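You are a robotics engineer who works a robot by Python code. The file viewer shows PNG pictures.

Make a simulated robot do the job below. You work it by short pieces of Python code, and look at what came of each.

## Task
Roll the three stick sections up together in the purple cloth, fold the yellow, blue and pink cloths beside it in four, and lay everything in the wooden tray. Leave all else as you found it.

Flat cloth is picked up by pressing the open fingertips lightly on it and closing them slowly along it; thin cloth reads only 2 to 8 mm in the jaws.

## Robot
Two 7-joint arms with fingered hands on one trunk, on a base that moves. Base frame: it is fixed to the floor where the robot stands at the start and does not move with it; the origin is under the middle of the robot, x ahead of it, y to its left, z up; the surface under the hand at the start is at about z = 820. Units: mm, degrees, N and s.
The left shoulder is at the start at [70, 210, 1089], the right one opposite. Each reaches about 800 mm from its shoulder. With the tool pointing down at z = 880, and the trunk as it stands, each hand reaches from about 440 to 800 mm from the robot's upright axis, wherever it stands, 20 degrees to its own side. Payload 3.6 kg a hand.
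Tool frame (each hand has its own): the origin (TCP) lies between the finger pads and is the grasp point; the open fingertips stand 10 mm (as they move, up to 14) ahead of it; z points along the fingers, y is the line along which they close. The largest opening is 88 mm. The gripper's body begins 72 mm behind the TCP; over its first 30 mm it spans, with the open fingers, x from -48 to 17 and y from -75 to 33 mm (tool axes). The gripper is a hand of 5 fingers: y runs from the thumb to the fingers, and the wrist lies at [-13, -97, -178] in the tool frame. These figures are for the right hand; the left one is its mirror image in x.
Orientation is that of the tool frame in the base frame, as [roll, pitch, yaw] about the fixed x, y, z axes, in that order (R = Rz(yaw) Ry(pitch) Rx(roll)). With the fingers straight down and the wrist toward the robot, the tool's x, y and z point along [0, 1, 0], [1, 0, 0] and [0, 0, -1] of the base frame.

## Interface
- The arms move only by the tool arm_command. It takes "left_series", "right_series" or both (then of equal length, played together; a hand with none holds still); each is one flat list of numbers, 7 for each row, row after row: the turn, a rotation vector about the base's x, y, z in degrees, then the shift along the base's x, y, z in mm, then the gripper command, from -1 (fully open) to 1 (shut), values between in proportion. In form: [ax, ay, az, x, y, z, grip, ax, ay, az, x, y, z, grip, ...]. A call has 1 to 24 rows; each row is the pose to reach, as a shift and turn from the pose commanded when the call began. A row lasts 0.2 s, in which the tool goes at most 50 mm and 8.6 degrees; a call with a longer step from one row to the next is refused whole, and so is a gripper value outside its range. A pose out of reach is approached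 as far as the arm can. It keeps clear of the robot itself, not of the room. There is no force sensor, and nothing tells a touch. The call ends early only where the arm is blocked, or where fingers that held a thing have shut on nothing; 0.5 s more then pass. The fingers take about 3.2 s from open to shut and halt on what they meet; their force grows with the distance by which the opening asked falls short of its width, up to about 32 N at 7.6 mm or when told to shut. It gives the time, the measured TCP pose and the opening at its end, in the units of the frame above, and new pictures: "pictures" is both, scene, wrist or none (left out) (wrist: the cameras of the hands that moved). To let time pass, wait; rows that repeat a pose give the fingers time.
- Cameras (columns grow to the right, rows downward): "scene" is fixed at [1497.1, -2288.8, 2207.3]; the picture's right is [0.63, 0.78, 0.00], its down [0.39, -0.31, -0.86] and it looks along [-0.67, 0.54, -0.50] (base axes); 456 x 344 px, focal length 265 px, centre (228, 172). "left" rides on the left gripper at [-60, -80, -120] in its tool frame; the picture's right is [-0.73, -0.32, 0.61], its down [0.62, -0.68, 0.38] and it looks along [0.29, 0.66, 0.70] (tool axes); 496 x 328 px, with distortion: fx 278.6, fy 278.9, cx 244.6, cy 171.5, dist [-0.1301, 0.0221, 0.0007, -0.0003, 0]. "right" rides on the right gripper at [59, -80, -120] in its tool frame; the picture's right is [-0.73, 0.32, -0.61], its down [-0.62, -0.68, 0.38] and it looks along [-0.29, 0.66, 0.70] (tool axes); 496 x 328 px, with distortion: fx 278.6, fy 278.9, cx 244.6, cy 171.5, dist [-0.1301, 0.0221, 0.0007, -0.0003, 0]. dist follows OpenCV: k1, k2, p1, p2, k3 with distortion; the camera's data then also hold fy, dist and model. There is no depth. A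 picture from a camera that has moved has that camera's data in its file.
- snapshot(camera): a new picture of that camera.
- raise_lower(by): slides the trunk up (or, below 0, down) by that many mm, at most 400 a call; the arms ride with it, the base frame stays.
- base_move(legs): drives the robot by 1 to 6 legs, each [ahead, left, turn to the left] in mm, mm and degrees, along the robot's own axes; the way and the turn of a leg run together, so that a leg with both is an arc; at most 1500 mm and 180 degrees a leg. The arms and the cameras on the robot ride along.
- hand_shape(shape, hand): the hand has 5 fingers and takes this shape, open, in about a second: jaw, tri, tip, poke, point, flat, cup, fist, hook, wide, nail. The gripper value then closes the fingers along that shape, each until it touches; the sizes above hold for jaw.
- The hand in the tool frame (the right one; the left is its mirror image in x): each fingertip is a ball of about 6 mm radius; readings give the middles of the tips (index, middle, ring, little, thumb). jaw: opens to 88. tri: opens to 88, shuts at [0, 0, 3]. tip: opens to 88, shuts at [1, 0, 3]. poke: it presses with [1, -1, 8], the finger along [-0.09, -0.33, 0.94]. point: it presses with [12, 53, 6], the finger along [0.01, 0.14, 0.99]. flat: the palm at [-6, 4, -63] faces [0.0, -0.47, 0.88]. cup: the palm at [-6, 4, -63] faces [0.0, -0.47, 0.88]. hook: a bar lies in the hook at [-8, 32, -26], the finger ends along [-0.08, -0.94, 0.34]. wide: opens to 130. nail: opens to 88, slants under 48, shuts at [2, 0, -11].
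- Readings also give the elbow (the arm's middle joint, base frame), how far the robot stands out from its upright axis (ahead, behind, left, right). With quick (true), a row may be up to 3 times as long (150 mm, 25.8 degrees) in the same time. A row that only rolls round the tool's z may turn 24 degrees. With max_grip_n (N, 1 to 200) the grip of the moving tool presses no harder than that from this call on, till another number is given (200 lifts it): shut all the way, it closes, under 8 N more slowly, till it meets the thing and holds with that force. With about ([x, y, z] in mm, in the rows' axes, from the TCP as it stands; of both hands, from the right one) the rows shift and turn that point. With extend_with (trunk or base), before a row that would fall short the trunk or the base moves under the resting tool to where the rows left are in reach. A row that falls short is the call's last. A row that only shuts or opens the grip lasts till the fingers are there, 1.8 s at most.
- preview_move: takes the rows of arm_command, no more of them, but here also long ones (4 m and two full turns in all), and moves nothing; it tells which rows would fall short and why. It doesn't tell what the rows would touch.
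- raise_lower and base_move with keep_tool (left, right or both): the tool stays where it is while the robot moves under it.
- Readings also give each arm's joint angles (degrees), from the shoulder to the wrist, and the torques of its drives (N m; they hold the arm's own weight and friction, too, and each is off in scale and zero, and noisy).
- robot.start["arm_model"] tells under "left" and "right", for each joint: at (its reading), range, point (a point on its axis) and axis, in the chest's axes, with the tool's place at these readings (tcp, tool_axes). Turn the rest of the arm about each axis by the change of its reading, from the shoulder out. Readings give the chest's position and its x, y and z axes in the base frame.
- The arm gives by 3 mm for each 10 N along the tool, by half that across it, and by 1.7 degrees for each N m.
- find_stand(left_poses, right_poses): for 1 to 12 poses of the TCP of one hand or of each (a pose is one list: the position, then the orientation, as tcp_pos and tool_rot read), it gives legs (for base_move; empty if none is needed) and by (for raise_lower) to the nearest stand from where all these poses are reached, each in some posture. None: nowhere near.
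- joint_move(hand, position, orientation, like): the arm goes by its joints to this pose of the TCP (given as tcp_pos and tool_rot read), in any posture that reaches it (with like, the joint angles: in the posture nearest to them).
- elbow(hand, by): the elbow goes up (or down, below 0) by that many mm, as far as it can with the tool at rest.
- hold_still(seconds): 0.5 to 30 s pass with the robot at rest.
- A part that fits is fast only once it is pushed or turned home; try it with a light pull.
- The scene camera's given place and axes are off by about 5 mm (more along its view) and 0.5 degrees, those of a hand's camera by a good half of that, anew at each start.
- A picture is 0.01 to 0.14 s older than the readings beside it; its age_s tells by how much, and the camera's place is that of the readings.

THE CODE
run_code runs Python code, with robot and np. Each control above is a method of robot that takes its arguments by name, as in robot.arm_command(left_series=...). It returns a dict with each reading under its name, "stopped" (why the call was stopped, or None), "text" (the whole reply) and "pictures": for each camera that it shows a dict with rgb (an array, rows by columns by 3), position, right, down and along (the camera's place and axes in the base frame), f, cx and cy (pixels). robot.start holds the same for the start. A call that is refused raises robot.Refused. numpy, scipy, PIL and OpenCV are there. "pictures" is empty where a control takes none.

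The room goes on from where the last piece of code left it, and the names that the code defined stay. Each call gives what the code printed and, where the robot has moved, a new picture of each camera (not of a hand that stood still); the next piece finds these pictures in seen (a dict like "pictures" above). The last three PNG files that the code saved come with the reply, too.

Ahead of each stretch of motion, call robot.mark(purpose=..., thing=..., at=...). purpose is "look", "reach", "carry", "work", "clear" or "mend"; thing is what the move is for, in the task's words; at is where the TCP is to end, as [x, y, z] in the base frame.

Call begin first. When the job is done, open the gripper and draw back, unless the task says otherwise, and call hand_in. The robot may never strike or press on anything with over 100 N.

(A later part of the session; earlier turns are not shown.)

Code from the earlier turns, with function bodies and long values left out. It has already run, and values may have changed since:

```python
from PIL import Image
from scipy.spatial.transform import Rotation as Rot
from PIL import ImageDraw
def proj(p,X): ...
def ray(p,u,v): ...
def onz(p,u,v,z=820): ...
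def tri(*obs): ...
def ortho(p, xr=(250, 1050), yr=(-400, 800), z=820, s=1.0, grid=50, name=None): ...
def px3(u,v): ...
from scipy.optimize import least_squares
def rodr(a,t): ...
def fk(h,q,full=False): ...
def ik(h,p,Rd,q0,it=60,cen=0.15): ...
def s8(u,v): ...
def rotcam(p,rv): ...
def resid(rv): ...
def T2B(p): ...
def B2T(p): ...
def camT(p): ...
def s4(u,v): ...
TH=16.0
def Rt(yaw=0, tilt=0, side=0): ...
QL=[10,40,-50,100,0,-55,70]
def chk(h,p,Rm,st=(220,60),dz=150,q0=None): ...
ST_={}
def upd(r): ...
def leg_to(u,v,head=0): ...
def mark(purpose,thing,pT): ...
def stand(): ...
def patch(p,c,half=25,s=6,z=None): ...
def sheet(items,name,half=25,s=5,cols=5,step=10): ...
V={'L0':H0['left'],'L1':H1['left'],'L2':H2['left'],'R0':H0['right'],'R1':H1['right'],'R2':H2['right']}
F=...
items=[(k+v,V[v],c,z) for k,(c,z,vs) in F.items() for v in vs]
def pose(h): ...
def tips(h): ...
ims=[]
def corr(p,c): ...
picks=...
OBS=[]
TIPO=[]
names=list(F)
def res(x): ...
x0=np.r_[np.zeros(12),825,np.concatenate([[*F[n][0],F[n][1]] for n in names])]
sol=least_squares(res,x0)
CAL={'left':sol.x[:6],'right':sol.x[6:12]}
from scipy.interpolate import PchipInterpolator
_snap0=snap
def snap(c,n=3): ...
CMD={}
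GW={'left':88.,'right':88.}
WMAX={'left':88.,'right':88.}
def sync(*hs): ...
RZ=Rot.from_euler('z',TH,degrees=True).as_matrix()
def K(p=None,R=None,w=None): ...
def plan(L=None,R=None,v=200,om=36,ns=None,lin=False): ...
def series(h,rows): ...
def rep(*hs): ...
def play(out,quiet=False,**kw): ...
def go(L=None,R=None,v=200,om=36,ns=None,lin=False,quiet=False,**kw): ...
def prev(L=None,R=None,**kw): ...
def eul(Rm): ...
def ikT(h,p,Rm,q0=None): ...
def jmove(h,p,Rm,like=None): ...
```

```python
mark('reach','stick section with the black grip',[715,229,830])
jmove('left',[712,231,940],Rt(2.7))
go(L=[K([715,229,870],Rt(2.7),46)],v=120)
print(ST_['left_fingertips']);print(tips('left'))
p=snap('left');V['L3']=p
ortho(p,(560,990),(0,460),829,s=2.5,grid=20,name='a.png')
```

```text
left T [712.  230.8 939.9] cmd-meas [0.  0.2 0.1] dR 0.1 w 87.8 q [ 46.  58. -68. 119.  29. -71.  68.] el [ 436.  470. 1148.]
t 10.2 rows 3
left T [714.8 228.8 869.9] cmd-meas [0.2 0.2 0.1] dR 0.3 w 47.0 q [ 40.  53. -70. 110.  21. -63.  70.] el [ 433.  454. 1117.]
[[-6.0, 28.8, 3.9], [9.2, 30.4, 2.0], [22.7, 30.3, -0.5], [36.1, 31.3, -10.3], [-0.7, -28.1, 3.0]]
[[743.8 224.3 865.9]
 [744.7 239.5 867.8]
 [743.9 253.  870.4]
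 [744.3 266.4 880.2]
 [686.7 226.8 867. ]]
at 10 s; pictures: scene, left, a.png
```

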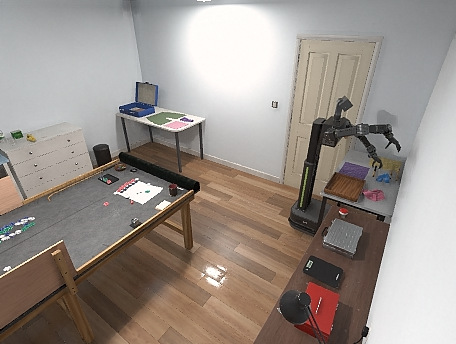

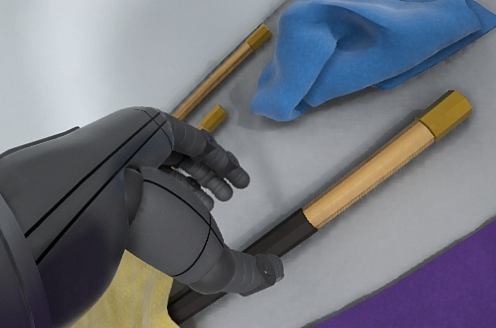

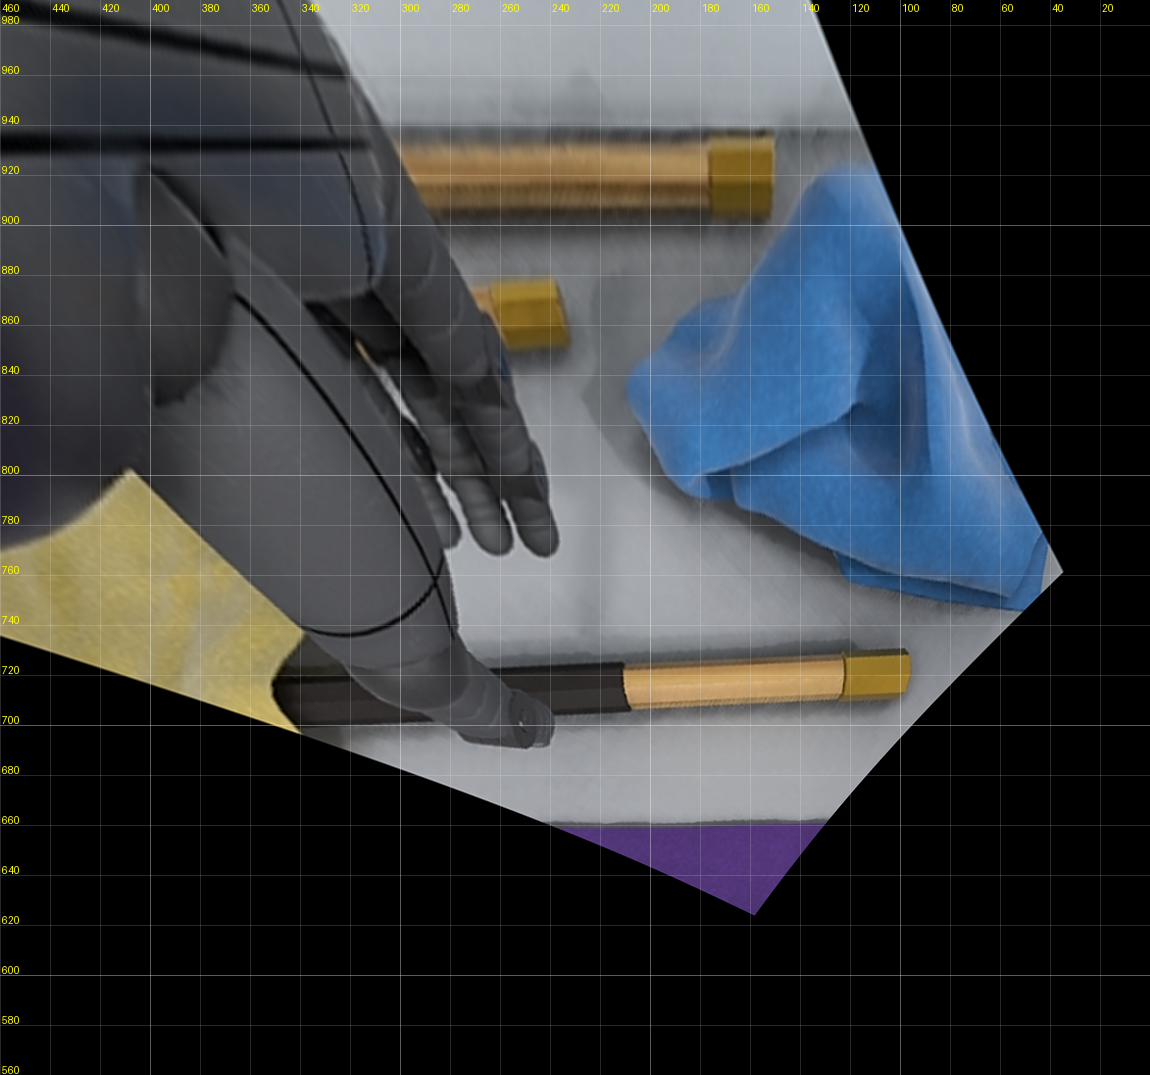

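```python
go(L=[K([715,229,832],w=36)],v=80,quiet=True)
go(L=[K(w=0)],max_grip_n=14)
print(ST_['left_fingertips'])
mark('carry','stick section with the black grip',[680,160,865])
go(L=[K([717,188,836]),K([690,160,868],Rt(2.7))],v=90)
p=snap('left');V['L4']=p
```

```text
t 13.2 rows 1
left T [715.  228.8 832.1] cmd-meas [ 0.   0.2 -0.1] dR 0.2 w 10.8 q [ 38.  51. -72. 104.  16. -58.  72.] el [ 434.  446. 1104.]
[[-5.5, 9.8, 3.8], [8.4, 10.1, 3.5], [23.0, 9.2, 1.0], [36.0, 5.3, -9.9], [-1.1, -15.1, 1.9]]
t 15.0 rows 6
left T [689.7 160.3 868.2] cmd-meas [ 0.3 -0.3 -0.2] dR 0.2 w 9.5 q [ 38.  44. -72. 114.  14. -74.  74.] el [ 448.  421. 1087.]
at 15 s; pictures: scene, left
```

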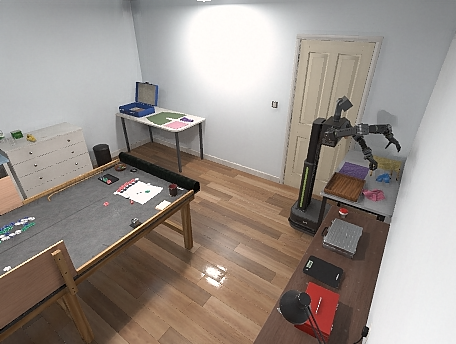

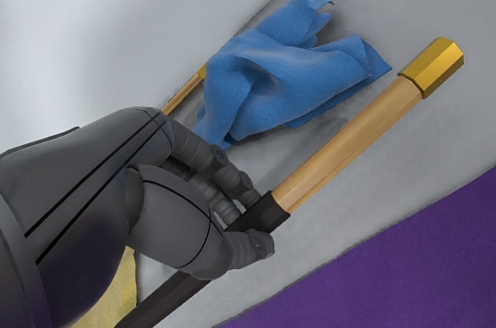

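```python
def show(p,name,box=None,s=3,gam=1.0,pts=None):
    im=Image.fromarray((255*(p['rgb']/255.)**gam).astype(np.uint8));box=box or (0,0,im.width,im.height)
    im=im.crop(box).resize((int((box[2]-box[0])*s),int((box[3]-box[1])*s)),Image.BICUBIC)
    if pts is not None:
        d=ImageDraw.Draw(im)
        for X in pts:
            c=(proj(p,X)+0.5-box[:2])*s;d.ellipse([c[0]-3,c[1]-3,c[0]+3,c[1]+3],outline=(255,0,0))
    im.save(name)
pp,RR=pose('left')
show(V['L4'],'a.png',gam=0.7,pts=[pp+RR@np.array([t,0,3]) for t in range(-131,132,20)])
show(snap('scene',4),'b.png',(320,120,420,220),10)
print(ST_['left_fingertips'])
```

```text
[[-6.4, 9.5, 4.1], [8.4, 10.1, 3.5], [23.0, 9.2, 1.0], [36.0, 5.3, -9.9], [-0.4, -15.1, 2.9]]
at 15 s; pictures: a.png, b.png
```

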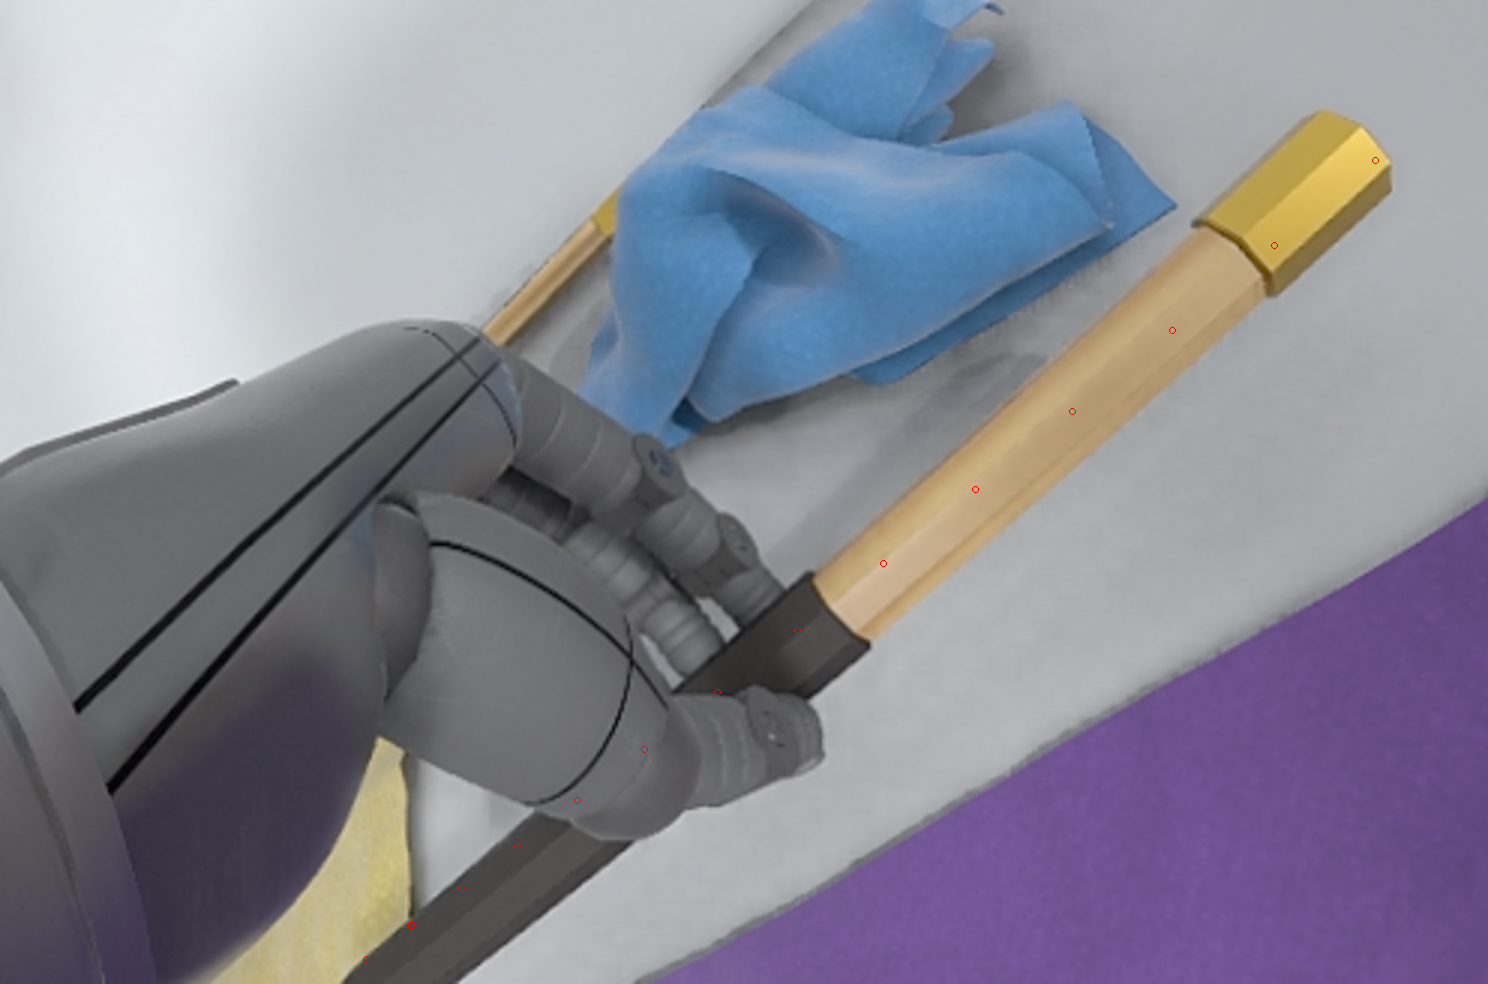

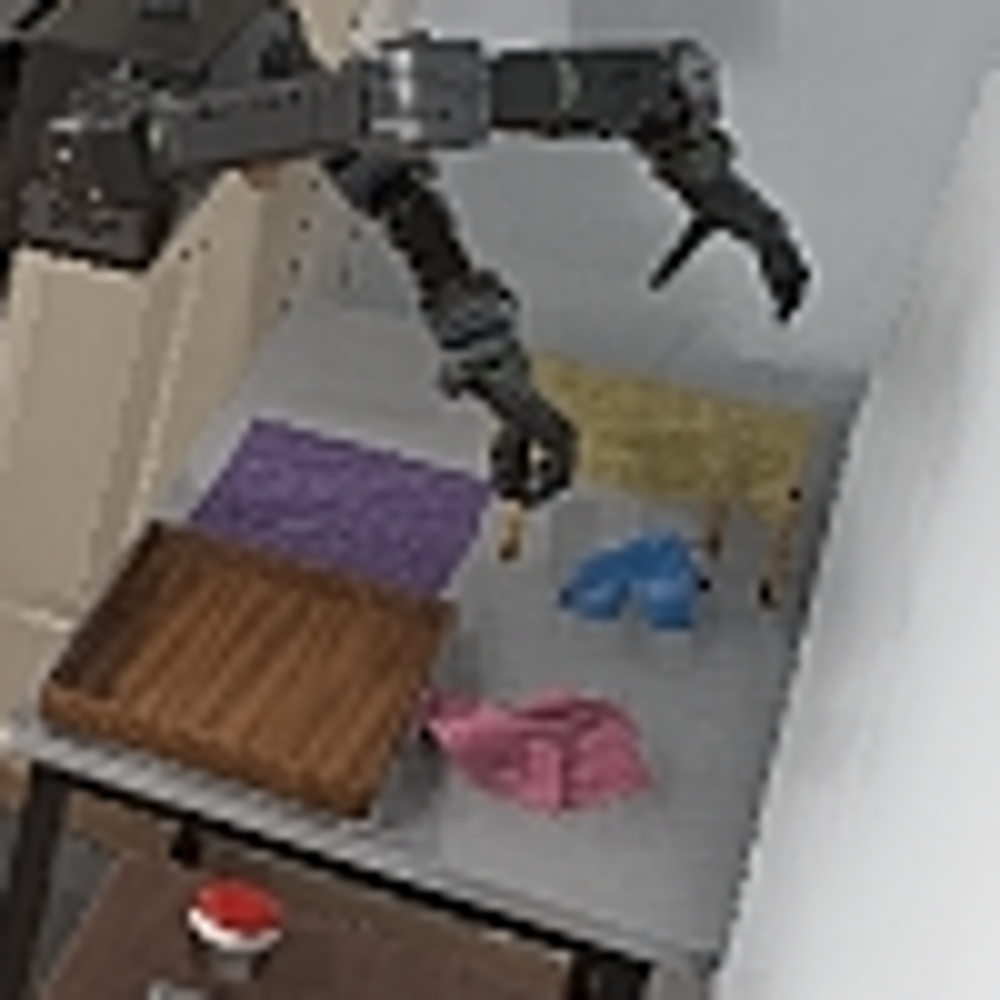

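```python
def fitstick(p,h,pts,line=()):
    pp,RR=pose(h)
    def model(x,t):
        d=np.array([1,x[3],x[4]]);d/=np.linalg.norm(d);return pp+RR@(x[:3]+np.multiply.outer(t,d)).T if np.ndim(t)==0 else pp+(x[:3]+np.multiply.outer(t,d))@RR.T
    def res(x):
        r=[]
        for t,uv in pts:r+=list(proj(p,model(x,t))-np.array(px3(*uv)))
        for uv in line:
            c=proj(p,model(x,np.linspace(-20,200,441)));r.append(np.linalg.norm(c-np.array(px3(*uv)),axis=1).min())
        return r+[x[1]/3,(x[2]-2)/3]
    s=least_squares(res,[0,-2,2,0,0.]);print('off',s.x[:3],'yaw',-np.degrees(s.x[3]),'pitch',np.degrees(s.x[4]),s.fun.round(1));return s.x
fitstick(V['L4'],'left',[(-131,(1352,150)),(-106,(1238,256)),(-19,(843,608))],[(400,982),(575,842)])
prev(L=[K([600,135,875],Rt(0)),K([535,127,845],Rt(0))])
```

```text
off [-1.4 -2.8  4.3] yaw 3.8219042367150333 pitch -0.39989179258138485 [ 0.1 -0.2 -0.2  0.1  0.4  0.2  0.4  0.9 -0.9  0.8]
5 rows: every row is in reach
at 15 s; pictures: scene
```

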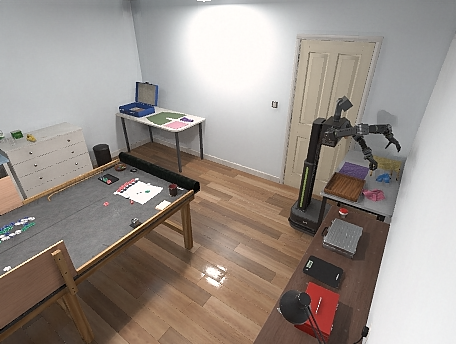

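```python
mark('carry','stick section with the black grip',[537,128,835])
go(L=[K([570,132,868],Rt(-3)),K([538,128,846],Rt(-3.8)),K([537,128,835],Rt(-3.8))],v=[200,130,40])
mark('clear','stick section with the black grip',[537,128,880])
go(L=[K(w=32)],quiet=True)
go(L=[K([538,128,875])],v=120)
p=snap('left');V['L5']=p
ortho(p,(380,700),(-60,320),830,s=3,grid=20,name='a.png')
```

```text
t 17.1 rows 8
left T [537.6 127.3 835.5] cmd-meas [-0.6  0.7 -0.5] dR 0.1 w 9.7 q [  80.   24. -147.  130.    6.  -81.  137.] el [ 572.  334. 1196.]
t 19.5 rows 2
left T [538.1 128.8 874.9] cmd-meas [-0.1 -0.8  0.1] dR 1.0 w 32.1 q [  87.   25. -147.  137.   10.  -82.  136.] el [ 578.  338. 1232.]
at 20 s; pictures: scene, left, a.png
```

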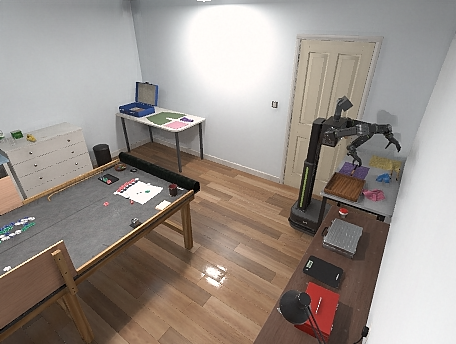

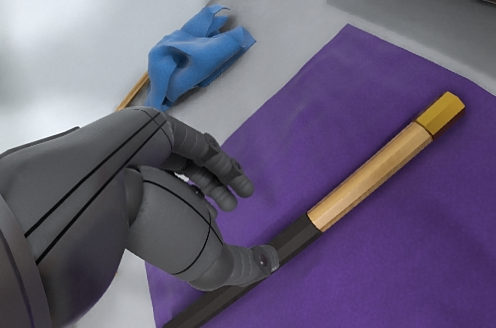

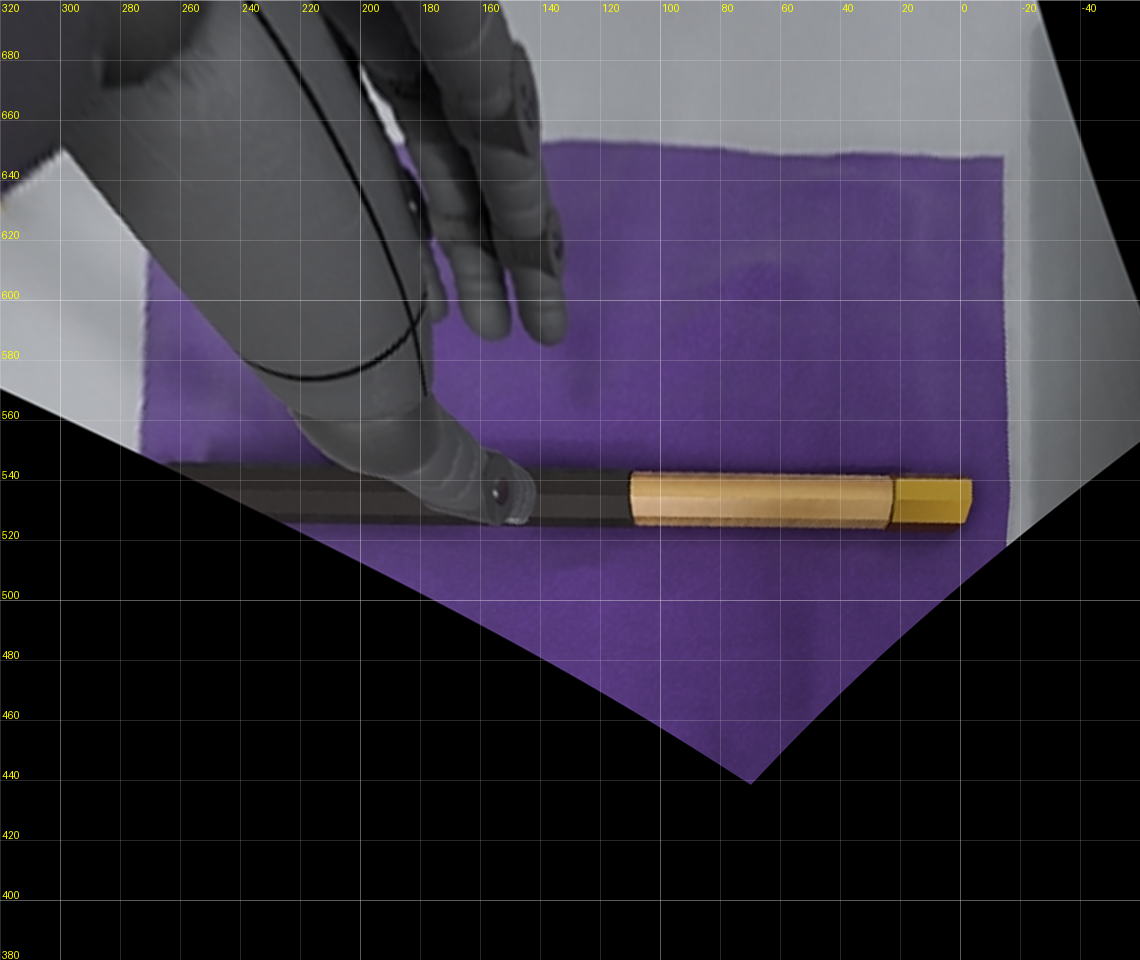

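```python
mark('reach','second stick section',[862,290,832])
go(L=[K([720,240,895],Rt(2),38),K([850,287,885],Rt(5)),K([862,290,860],Rt(5))],v=[220,200,90])
p=snap('left');V['L6']=p
ortho(p,(700,990),(80,460),828,s=3,grid=20,name='a.png')
```

```text
t 22.2 rows 11
left T [862.9 290.1 860. ] cmd-meas [-0.9 -0.1  0. ] dR 0.2 w 37.0 q [  81.   37. -122.   69.   51.  -29.   73.] el [ 547.  390. 1214.]
at 22 s; pictures: scene, left, a.png
```

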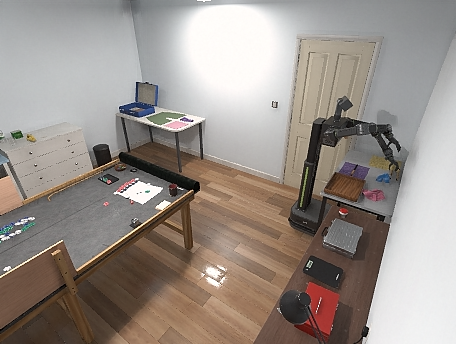

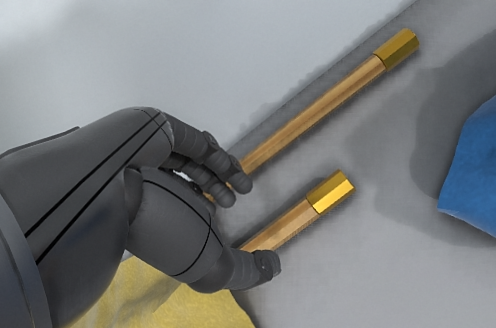

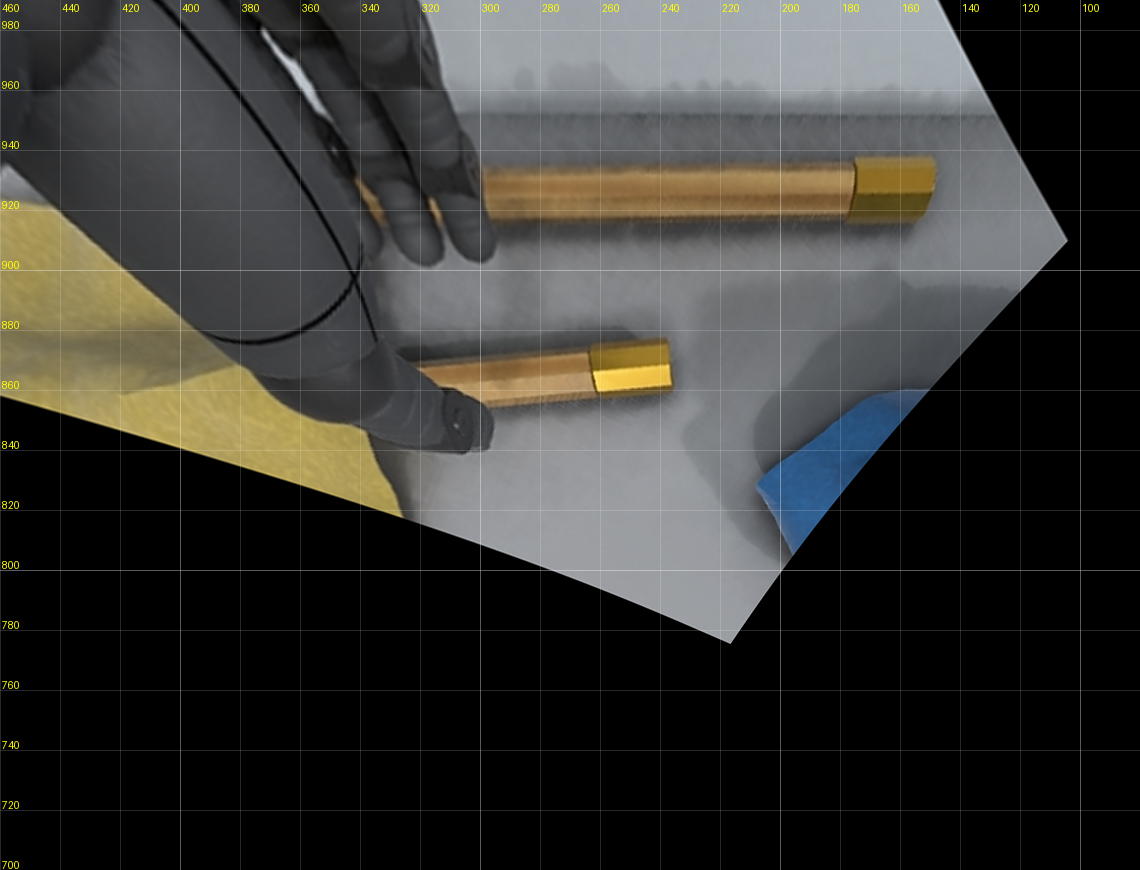

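```python
go(L=[K([864.5,295,831.5],w=32)],v=80,quiet=True)
go(L=[K(w=0)],max_grip_n=22)
print(ST_['left_fingertips'])
mark('carry','second stick section',[875,110,882])
go(L=[K([867,262,856],Rt(5,0,-6)),K([871,205,874],Rt(5,0,-9)),K([875,112,884],Rt(4,0,-7))],v=90)
p=snap('left');V['L7']=p
pp,RR=pose('left')
show(p,'a.png',gam=0.7,pts=[pp+RR@np.array([t,-2,3]) for t in range(-58,205,20)])
show(snap('scene',4),'b.png',(320,120,420,220),10)
```

```text
t 25.5 rows 1
left T [864.5 295.4 831.8] cmd-meas [ 0.  -0.4 -0.3] dR 0.2 w 5.7 q [  76.   35. -121.   62.   50.  -26.   72.] el [ 549.  379. 1193.]
[[-9.6, 11.5, 3.8], [9.0, 8.6, 4.0], [22.0, 6.8, -0.8], [36.5, 4.6, -9.6], [-4.4, -11.2, 3.4]]
t 29.6 rows 13
left T [875.1 112.4 883.5] cmd-meas [-0.1 -0.4  0.5] dR 0.3 w 5.1 q [  80.   21. -116.   67.   50.  -38.   84.] el [ 583.  309. 1207.]
at 30 s; pictures: scene, left, a.png, b.png
```

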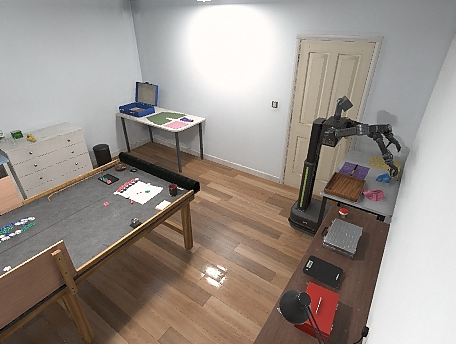

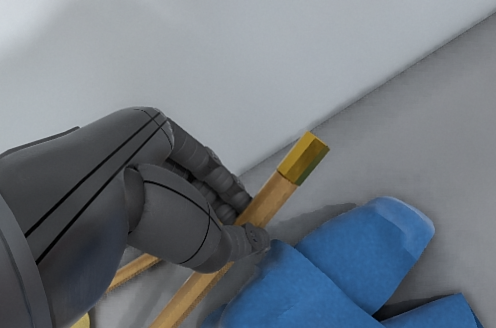

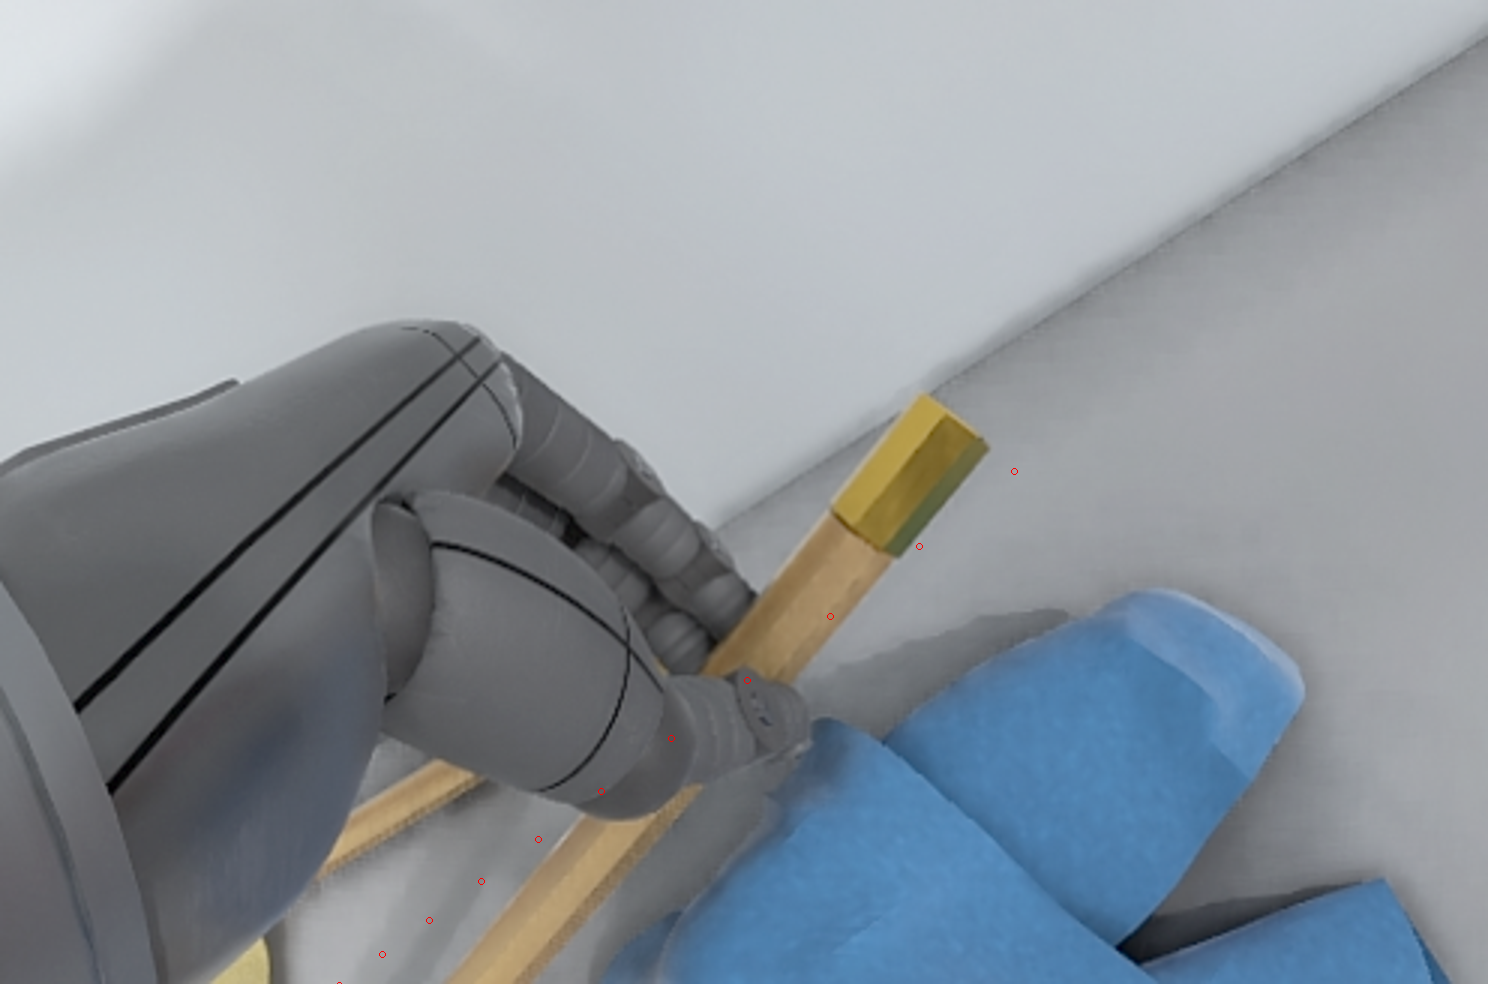

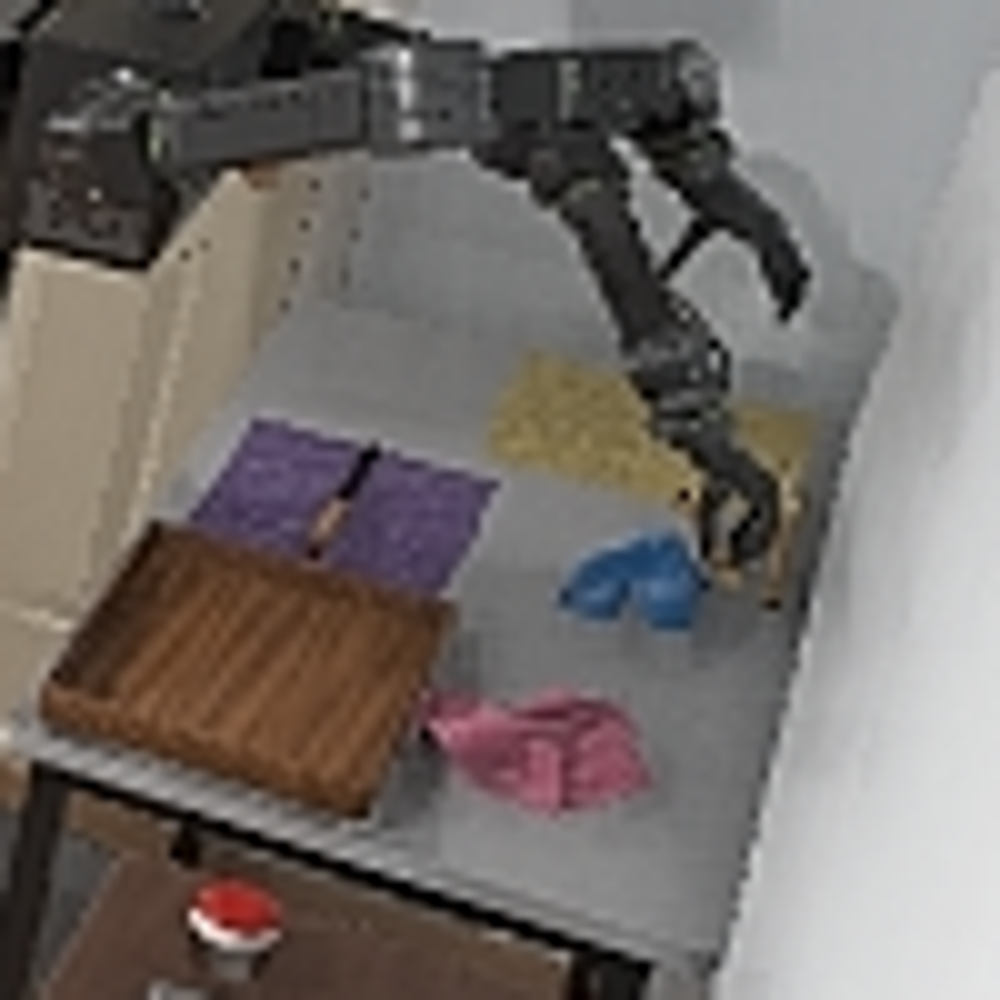

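```python
x=fitstick(V['L7'],'left',[(-57,(953,418)),(-32,(866,530))],[(485,982),(625,822),(740,672)])
pp,RR=pose('left');d=np.array([1,x[3],x[4]]);d/=np.linalg.norm(d)
print(pp+RR@(x[:3]+205*d),pp+RR@(x[:3]-57*d),ST_['left_fingertips'])
p=V['L7']
for a,b in (((924,393),(990,445)),((832,508),(898,556)),((447,982),(522,982))):
    ra,rb=ray(p,*px3(*a)),ray(p,*px3(*b));print(np.degrees(np.arccos(ra@rb)))
print([np.linalg.norm(pp+RR@(x[:3]+t*d)-p['position']) for t in(-57,-32,60)])
S3=snap('scene',4)
show(S3,'b.png',(360,150,410,190),20,pts=[pp+RR@(x[:3]+t*d) for t in(-57,0,100,205)]+[[925,150,828],[921,412,828],[534,-4,830],[535,258,830]])
```

```text
off [-0.8 -0.8  1.8] yaw 16.443875050287662 pitch -1.7481123402174237 [-0.1  0.2 -0.6 -0.6  0.1  1.   1.6 -0.3 -0.1]
[804.9 303.2 862.9] [893.6  57.9 887.1] [[-0.7, 11.6, 3.6], [10.2, 8.0, 3.8], [22.8, 6.3, -0.3], [36.5, 4.6, -9.6], [-0.2, -10.5, 2.8]]
5.561920396529953
5.514892011134448
4.439822479806725
[np.float64(152.7337704976383), np.float64(150.69953352024714), np.float64(176.64328488087276)]
at 30 s; pictures: b.png
```

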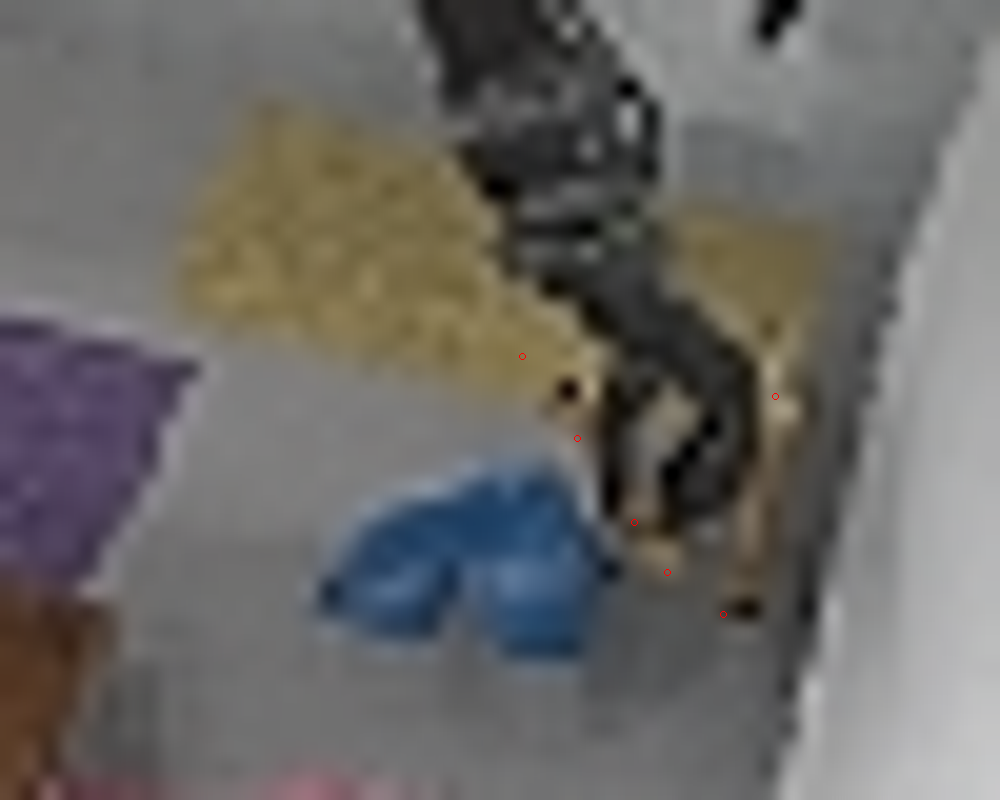

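```python
def trunk(by,keep=None):
    kw={'keep_tool':keep} if keep else {}
    upd(robot.raise_lower(by=by,**kw));sync();print('stand',stand());rep()
mark('carry','second stick section',[875,112,984])
trunk(100)
p=snap('left');V['L8']=p
pp,RR=pose('left')
show(p,'a.png',gam=0.7,pts=[pp+RR@(x[:3]+t*d) for t in range(-57,205,20)])
show(snap('scene',4),'b.png',(360,140,410,180),20,pts=[pp+RR@(x[:3]+t*d) for t in(-57,0,100,205)]+[[925,150,828],[921,412,828]])
```

```text
stand [ 220.1   16.2   -0.6 1370.7]
left T [875.4 112.1 983.1] cmd-meas [0. 0. 0.] dR 0.0 w 3.8 q [  80.   21. -116.   67.   50.  -38.   84.] el [ 584.  308. 1308.]
right T [ 801.6  -21.9 1295.3] cmd-meas [0. 0. 0.] dR 0.0 w 87.8 q [ 120.   22. -111.   94.  -98.   67. -105.] el [ 550. -283. 1511.]
at 31 s; pictures: scene, right, left, a.png, b.png
```

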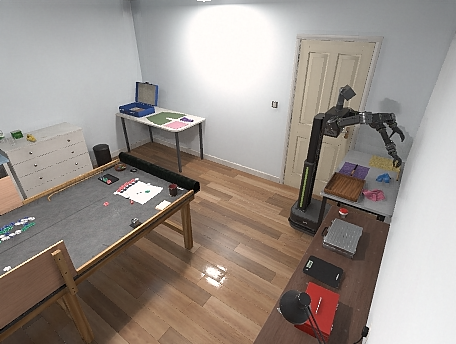

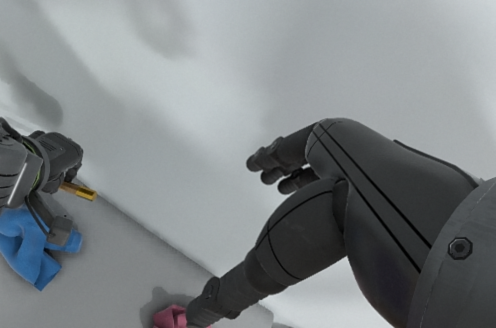

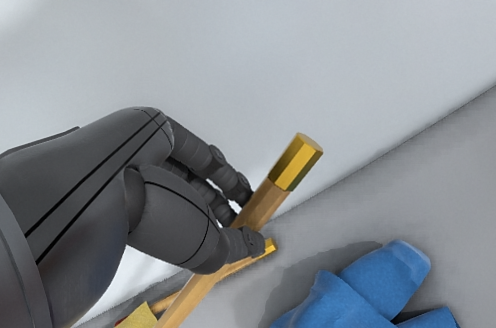

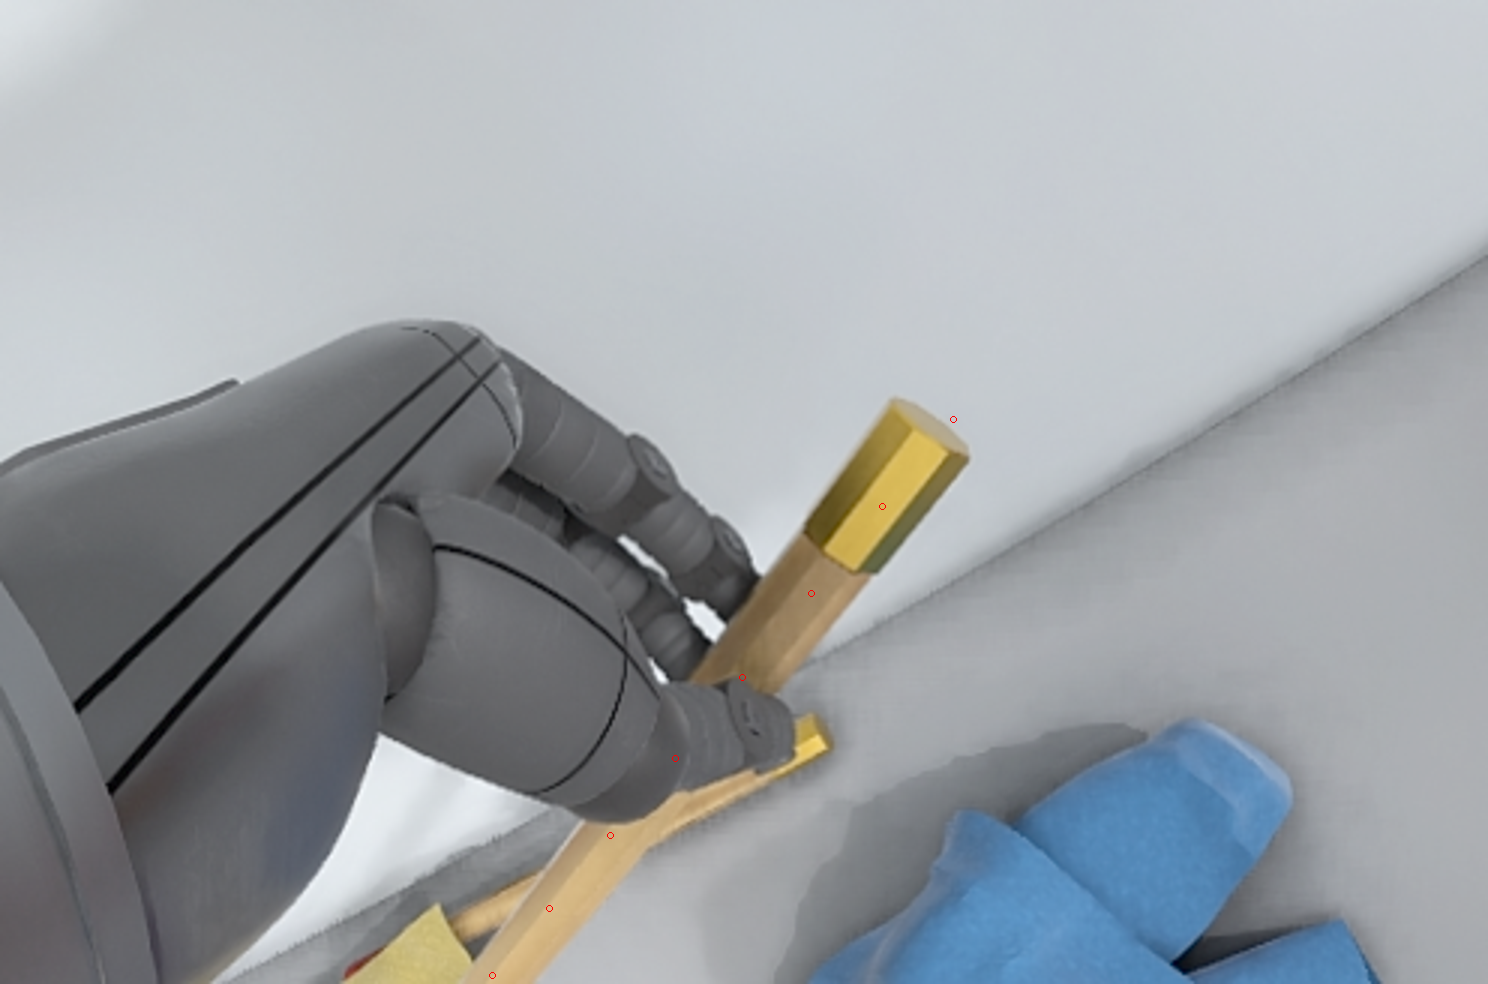

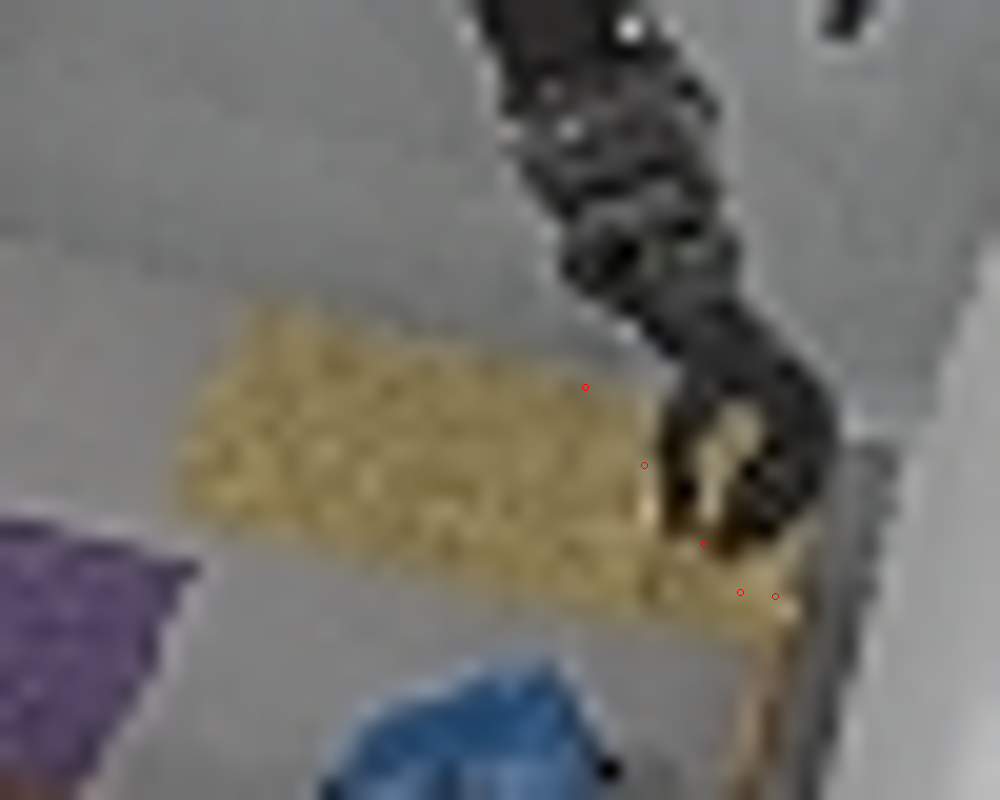

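```python
pr=snap('right');V['R8']=pr
show(pr,'a.png',(0,110,160,300),6,gam=0.7,pts=[[925,150,828]])
x=fitstick(V['L8'],'left',[(-57,(930,428)),(-32,(842,551))],[(495,982),(615,825),(735,685)])
pp,RR=pose('left');d=np.array([1,x[3],x[4]]);d/=np.linalg.norm(d)
print(pp+RR@(x[:3]+205*d),pp+RR@(x[:3]-57*d),ST_['left_fingertips'])
print((proj(pr,pp+RR@(x[:3]-57*d))+0.5-[0,110])*6)
```

```text
off [ 0.7 -0.9  1.3] yaw -0.15872120847900473 pitch 20.27226465573307 [ 0.5  0.8 -0.6 -1.1  0.4  1.5  0.7 -0.3 -0.2]
[862.7 295.4 889.6] [ 877.8   61.8 1007.3] [[-5.0, 10.3, 3.1], [12.1, 9.3, 4.1], [22.8, 6.3, -0.6], [36.5, 4.6, -9.6], [3.3, -11.6, 2.7]]
[557.7 519.4]
at 31 s; pictures: a.png
```

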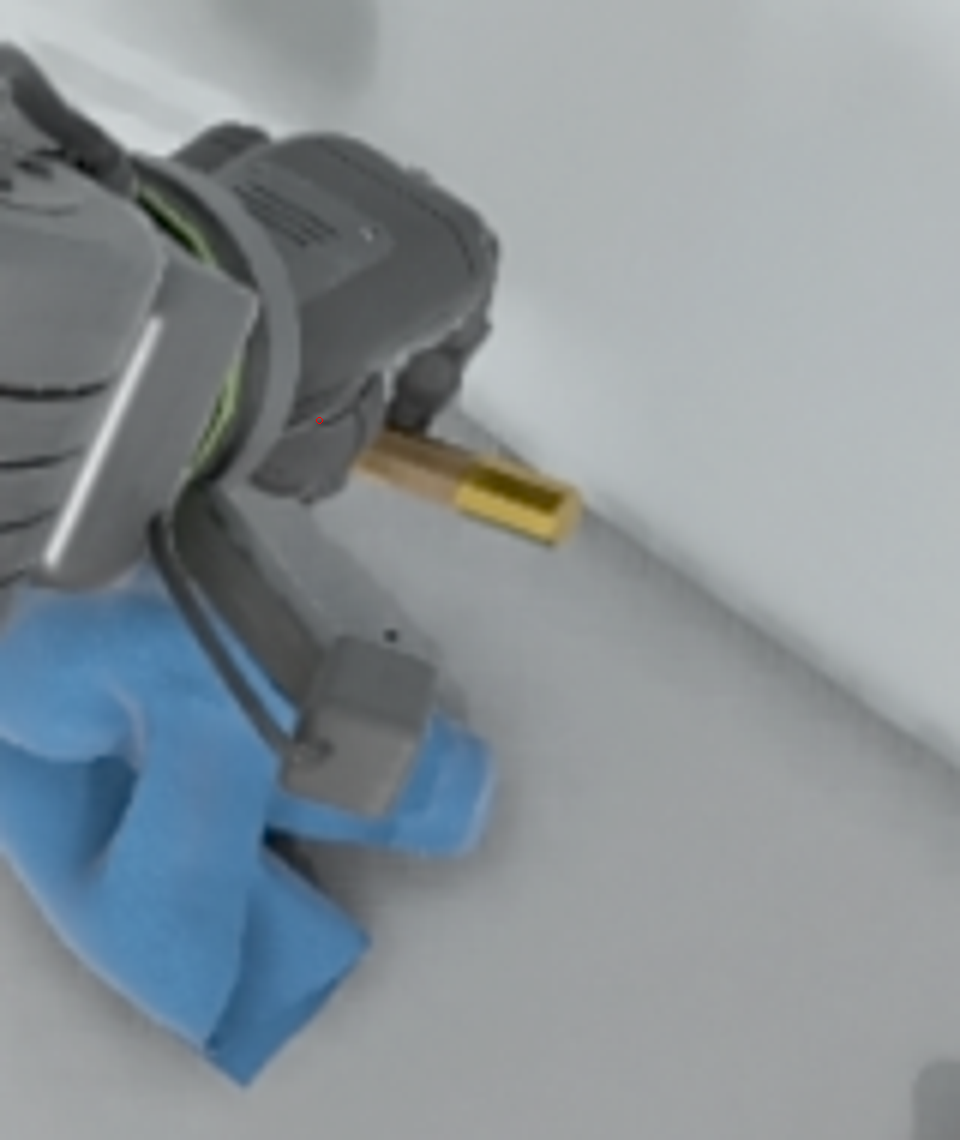

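```python
for sd in (0,8,16):
    print(sd,ikT('left',[503,53,836],Rt(0,0,sd)), ikT('left',[503,53,836],Rt(0,-8,sd))[0])
    prev(L=[K([700,80,950],Rt(1,0,sd*0.6)),K([520,55,900],Rt(-1,0,sd)),K([503,53,836],Rt(-1,0,sd))])
```

```text
0 (array([-17.9,  14.8, -47. , 106. , -34.9, -61. ,  59.5]), np.float64(1.214175959108492e-13), np.float64(2.189745469476041e-14), array([ 221.5,  283.5, 1077.7])) [-19.4  16.2 -49.5 104.  -47.2 -56.3  69.5]
12 rows: every row is in reach
8 (array([-21.9,   6.2, -42.1, 103.3, -43.8, -62.7,  50.7]), np.float64(2.669977196213713e-13), np.float64(3.589377839100471e-14), array([ 200.9,  239.2, 1078.1])) [-22.5   8.7 -45.6 101.3 -54.5 -58.9  62.1]
12 rows: every row is in reach
16 (array([-23.8,  -0.9, -39.5,  99.5, -53.6, -64.2,  45.8]), np.float64(1.9328852131274408e-13), np.float64(1.919254613990066e-14), array([ 192.1,  202.5, 1081.7])) [-24.3   1.9 -42.9  97.4 -63.  -61.2  57.5]
12 rows: every row is in reach
at 31 s; pictures: scene
```

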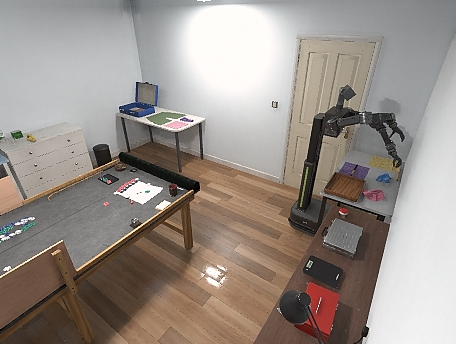

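```python
mark('carry','second stick section',[503,53,835])
go(L=[K([700,80,955],Rt(1,0,6)),K([505,54,900],Rt(-1,0,12))],v=170)
p=snap('left');V['L9']=p
pp,RR=pose('left')
show(p,'a.png',gam=0.7,pts=[pp+RR@(x[:3]+t*d) for t in range(-57,205,20)])
```

```text
t 36.1 rows 13
left T [504.4  53.5 901.3] cmd-meas [ 0.6  0.5 -1.3] dR 0.3 w 0.0 q [-24.   4. -44. 115. -46. -74.  40.] el [ 189.  227. 1080.]
at 36 s; pictures: scene, left, a.png
```

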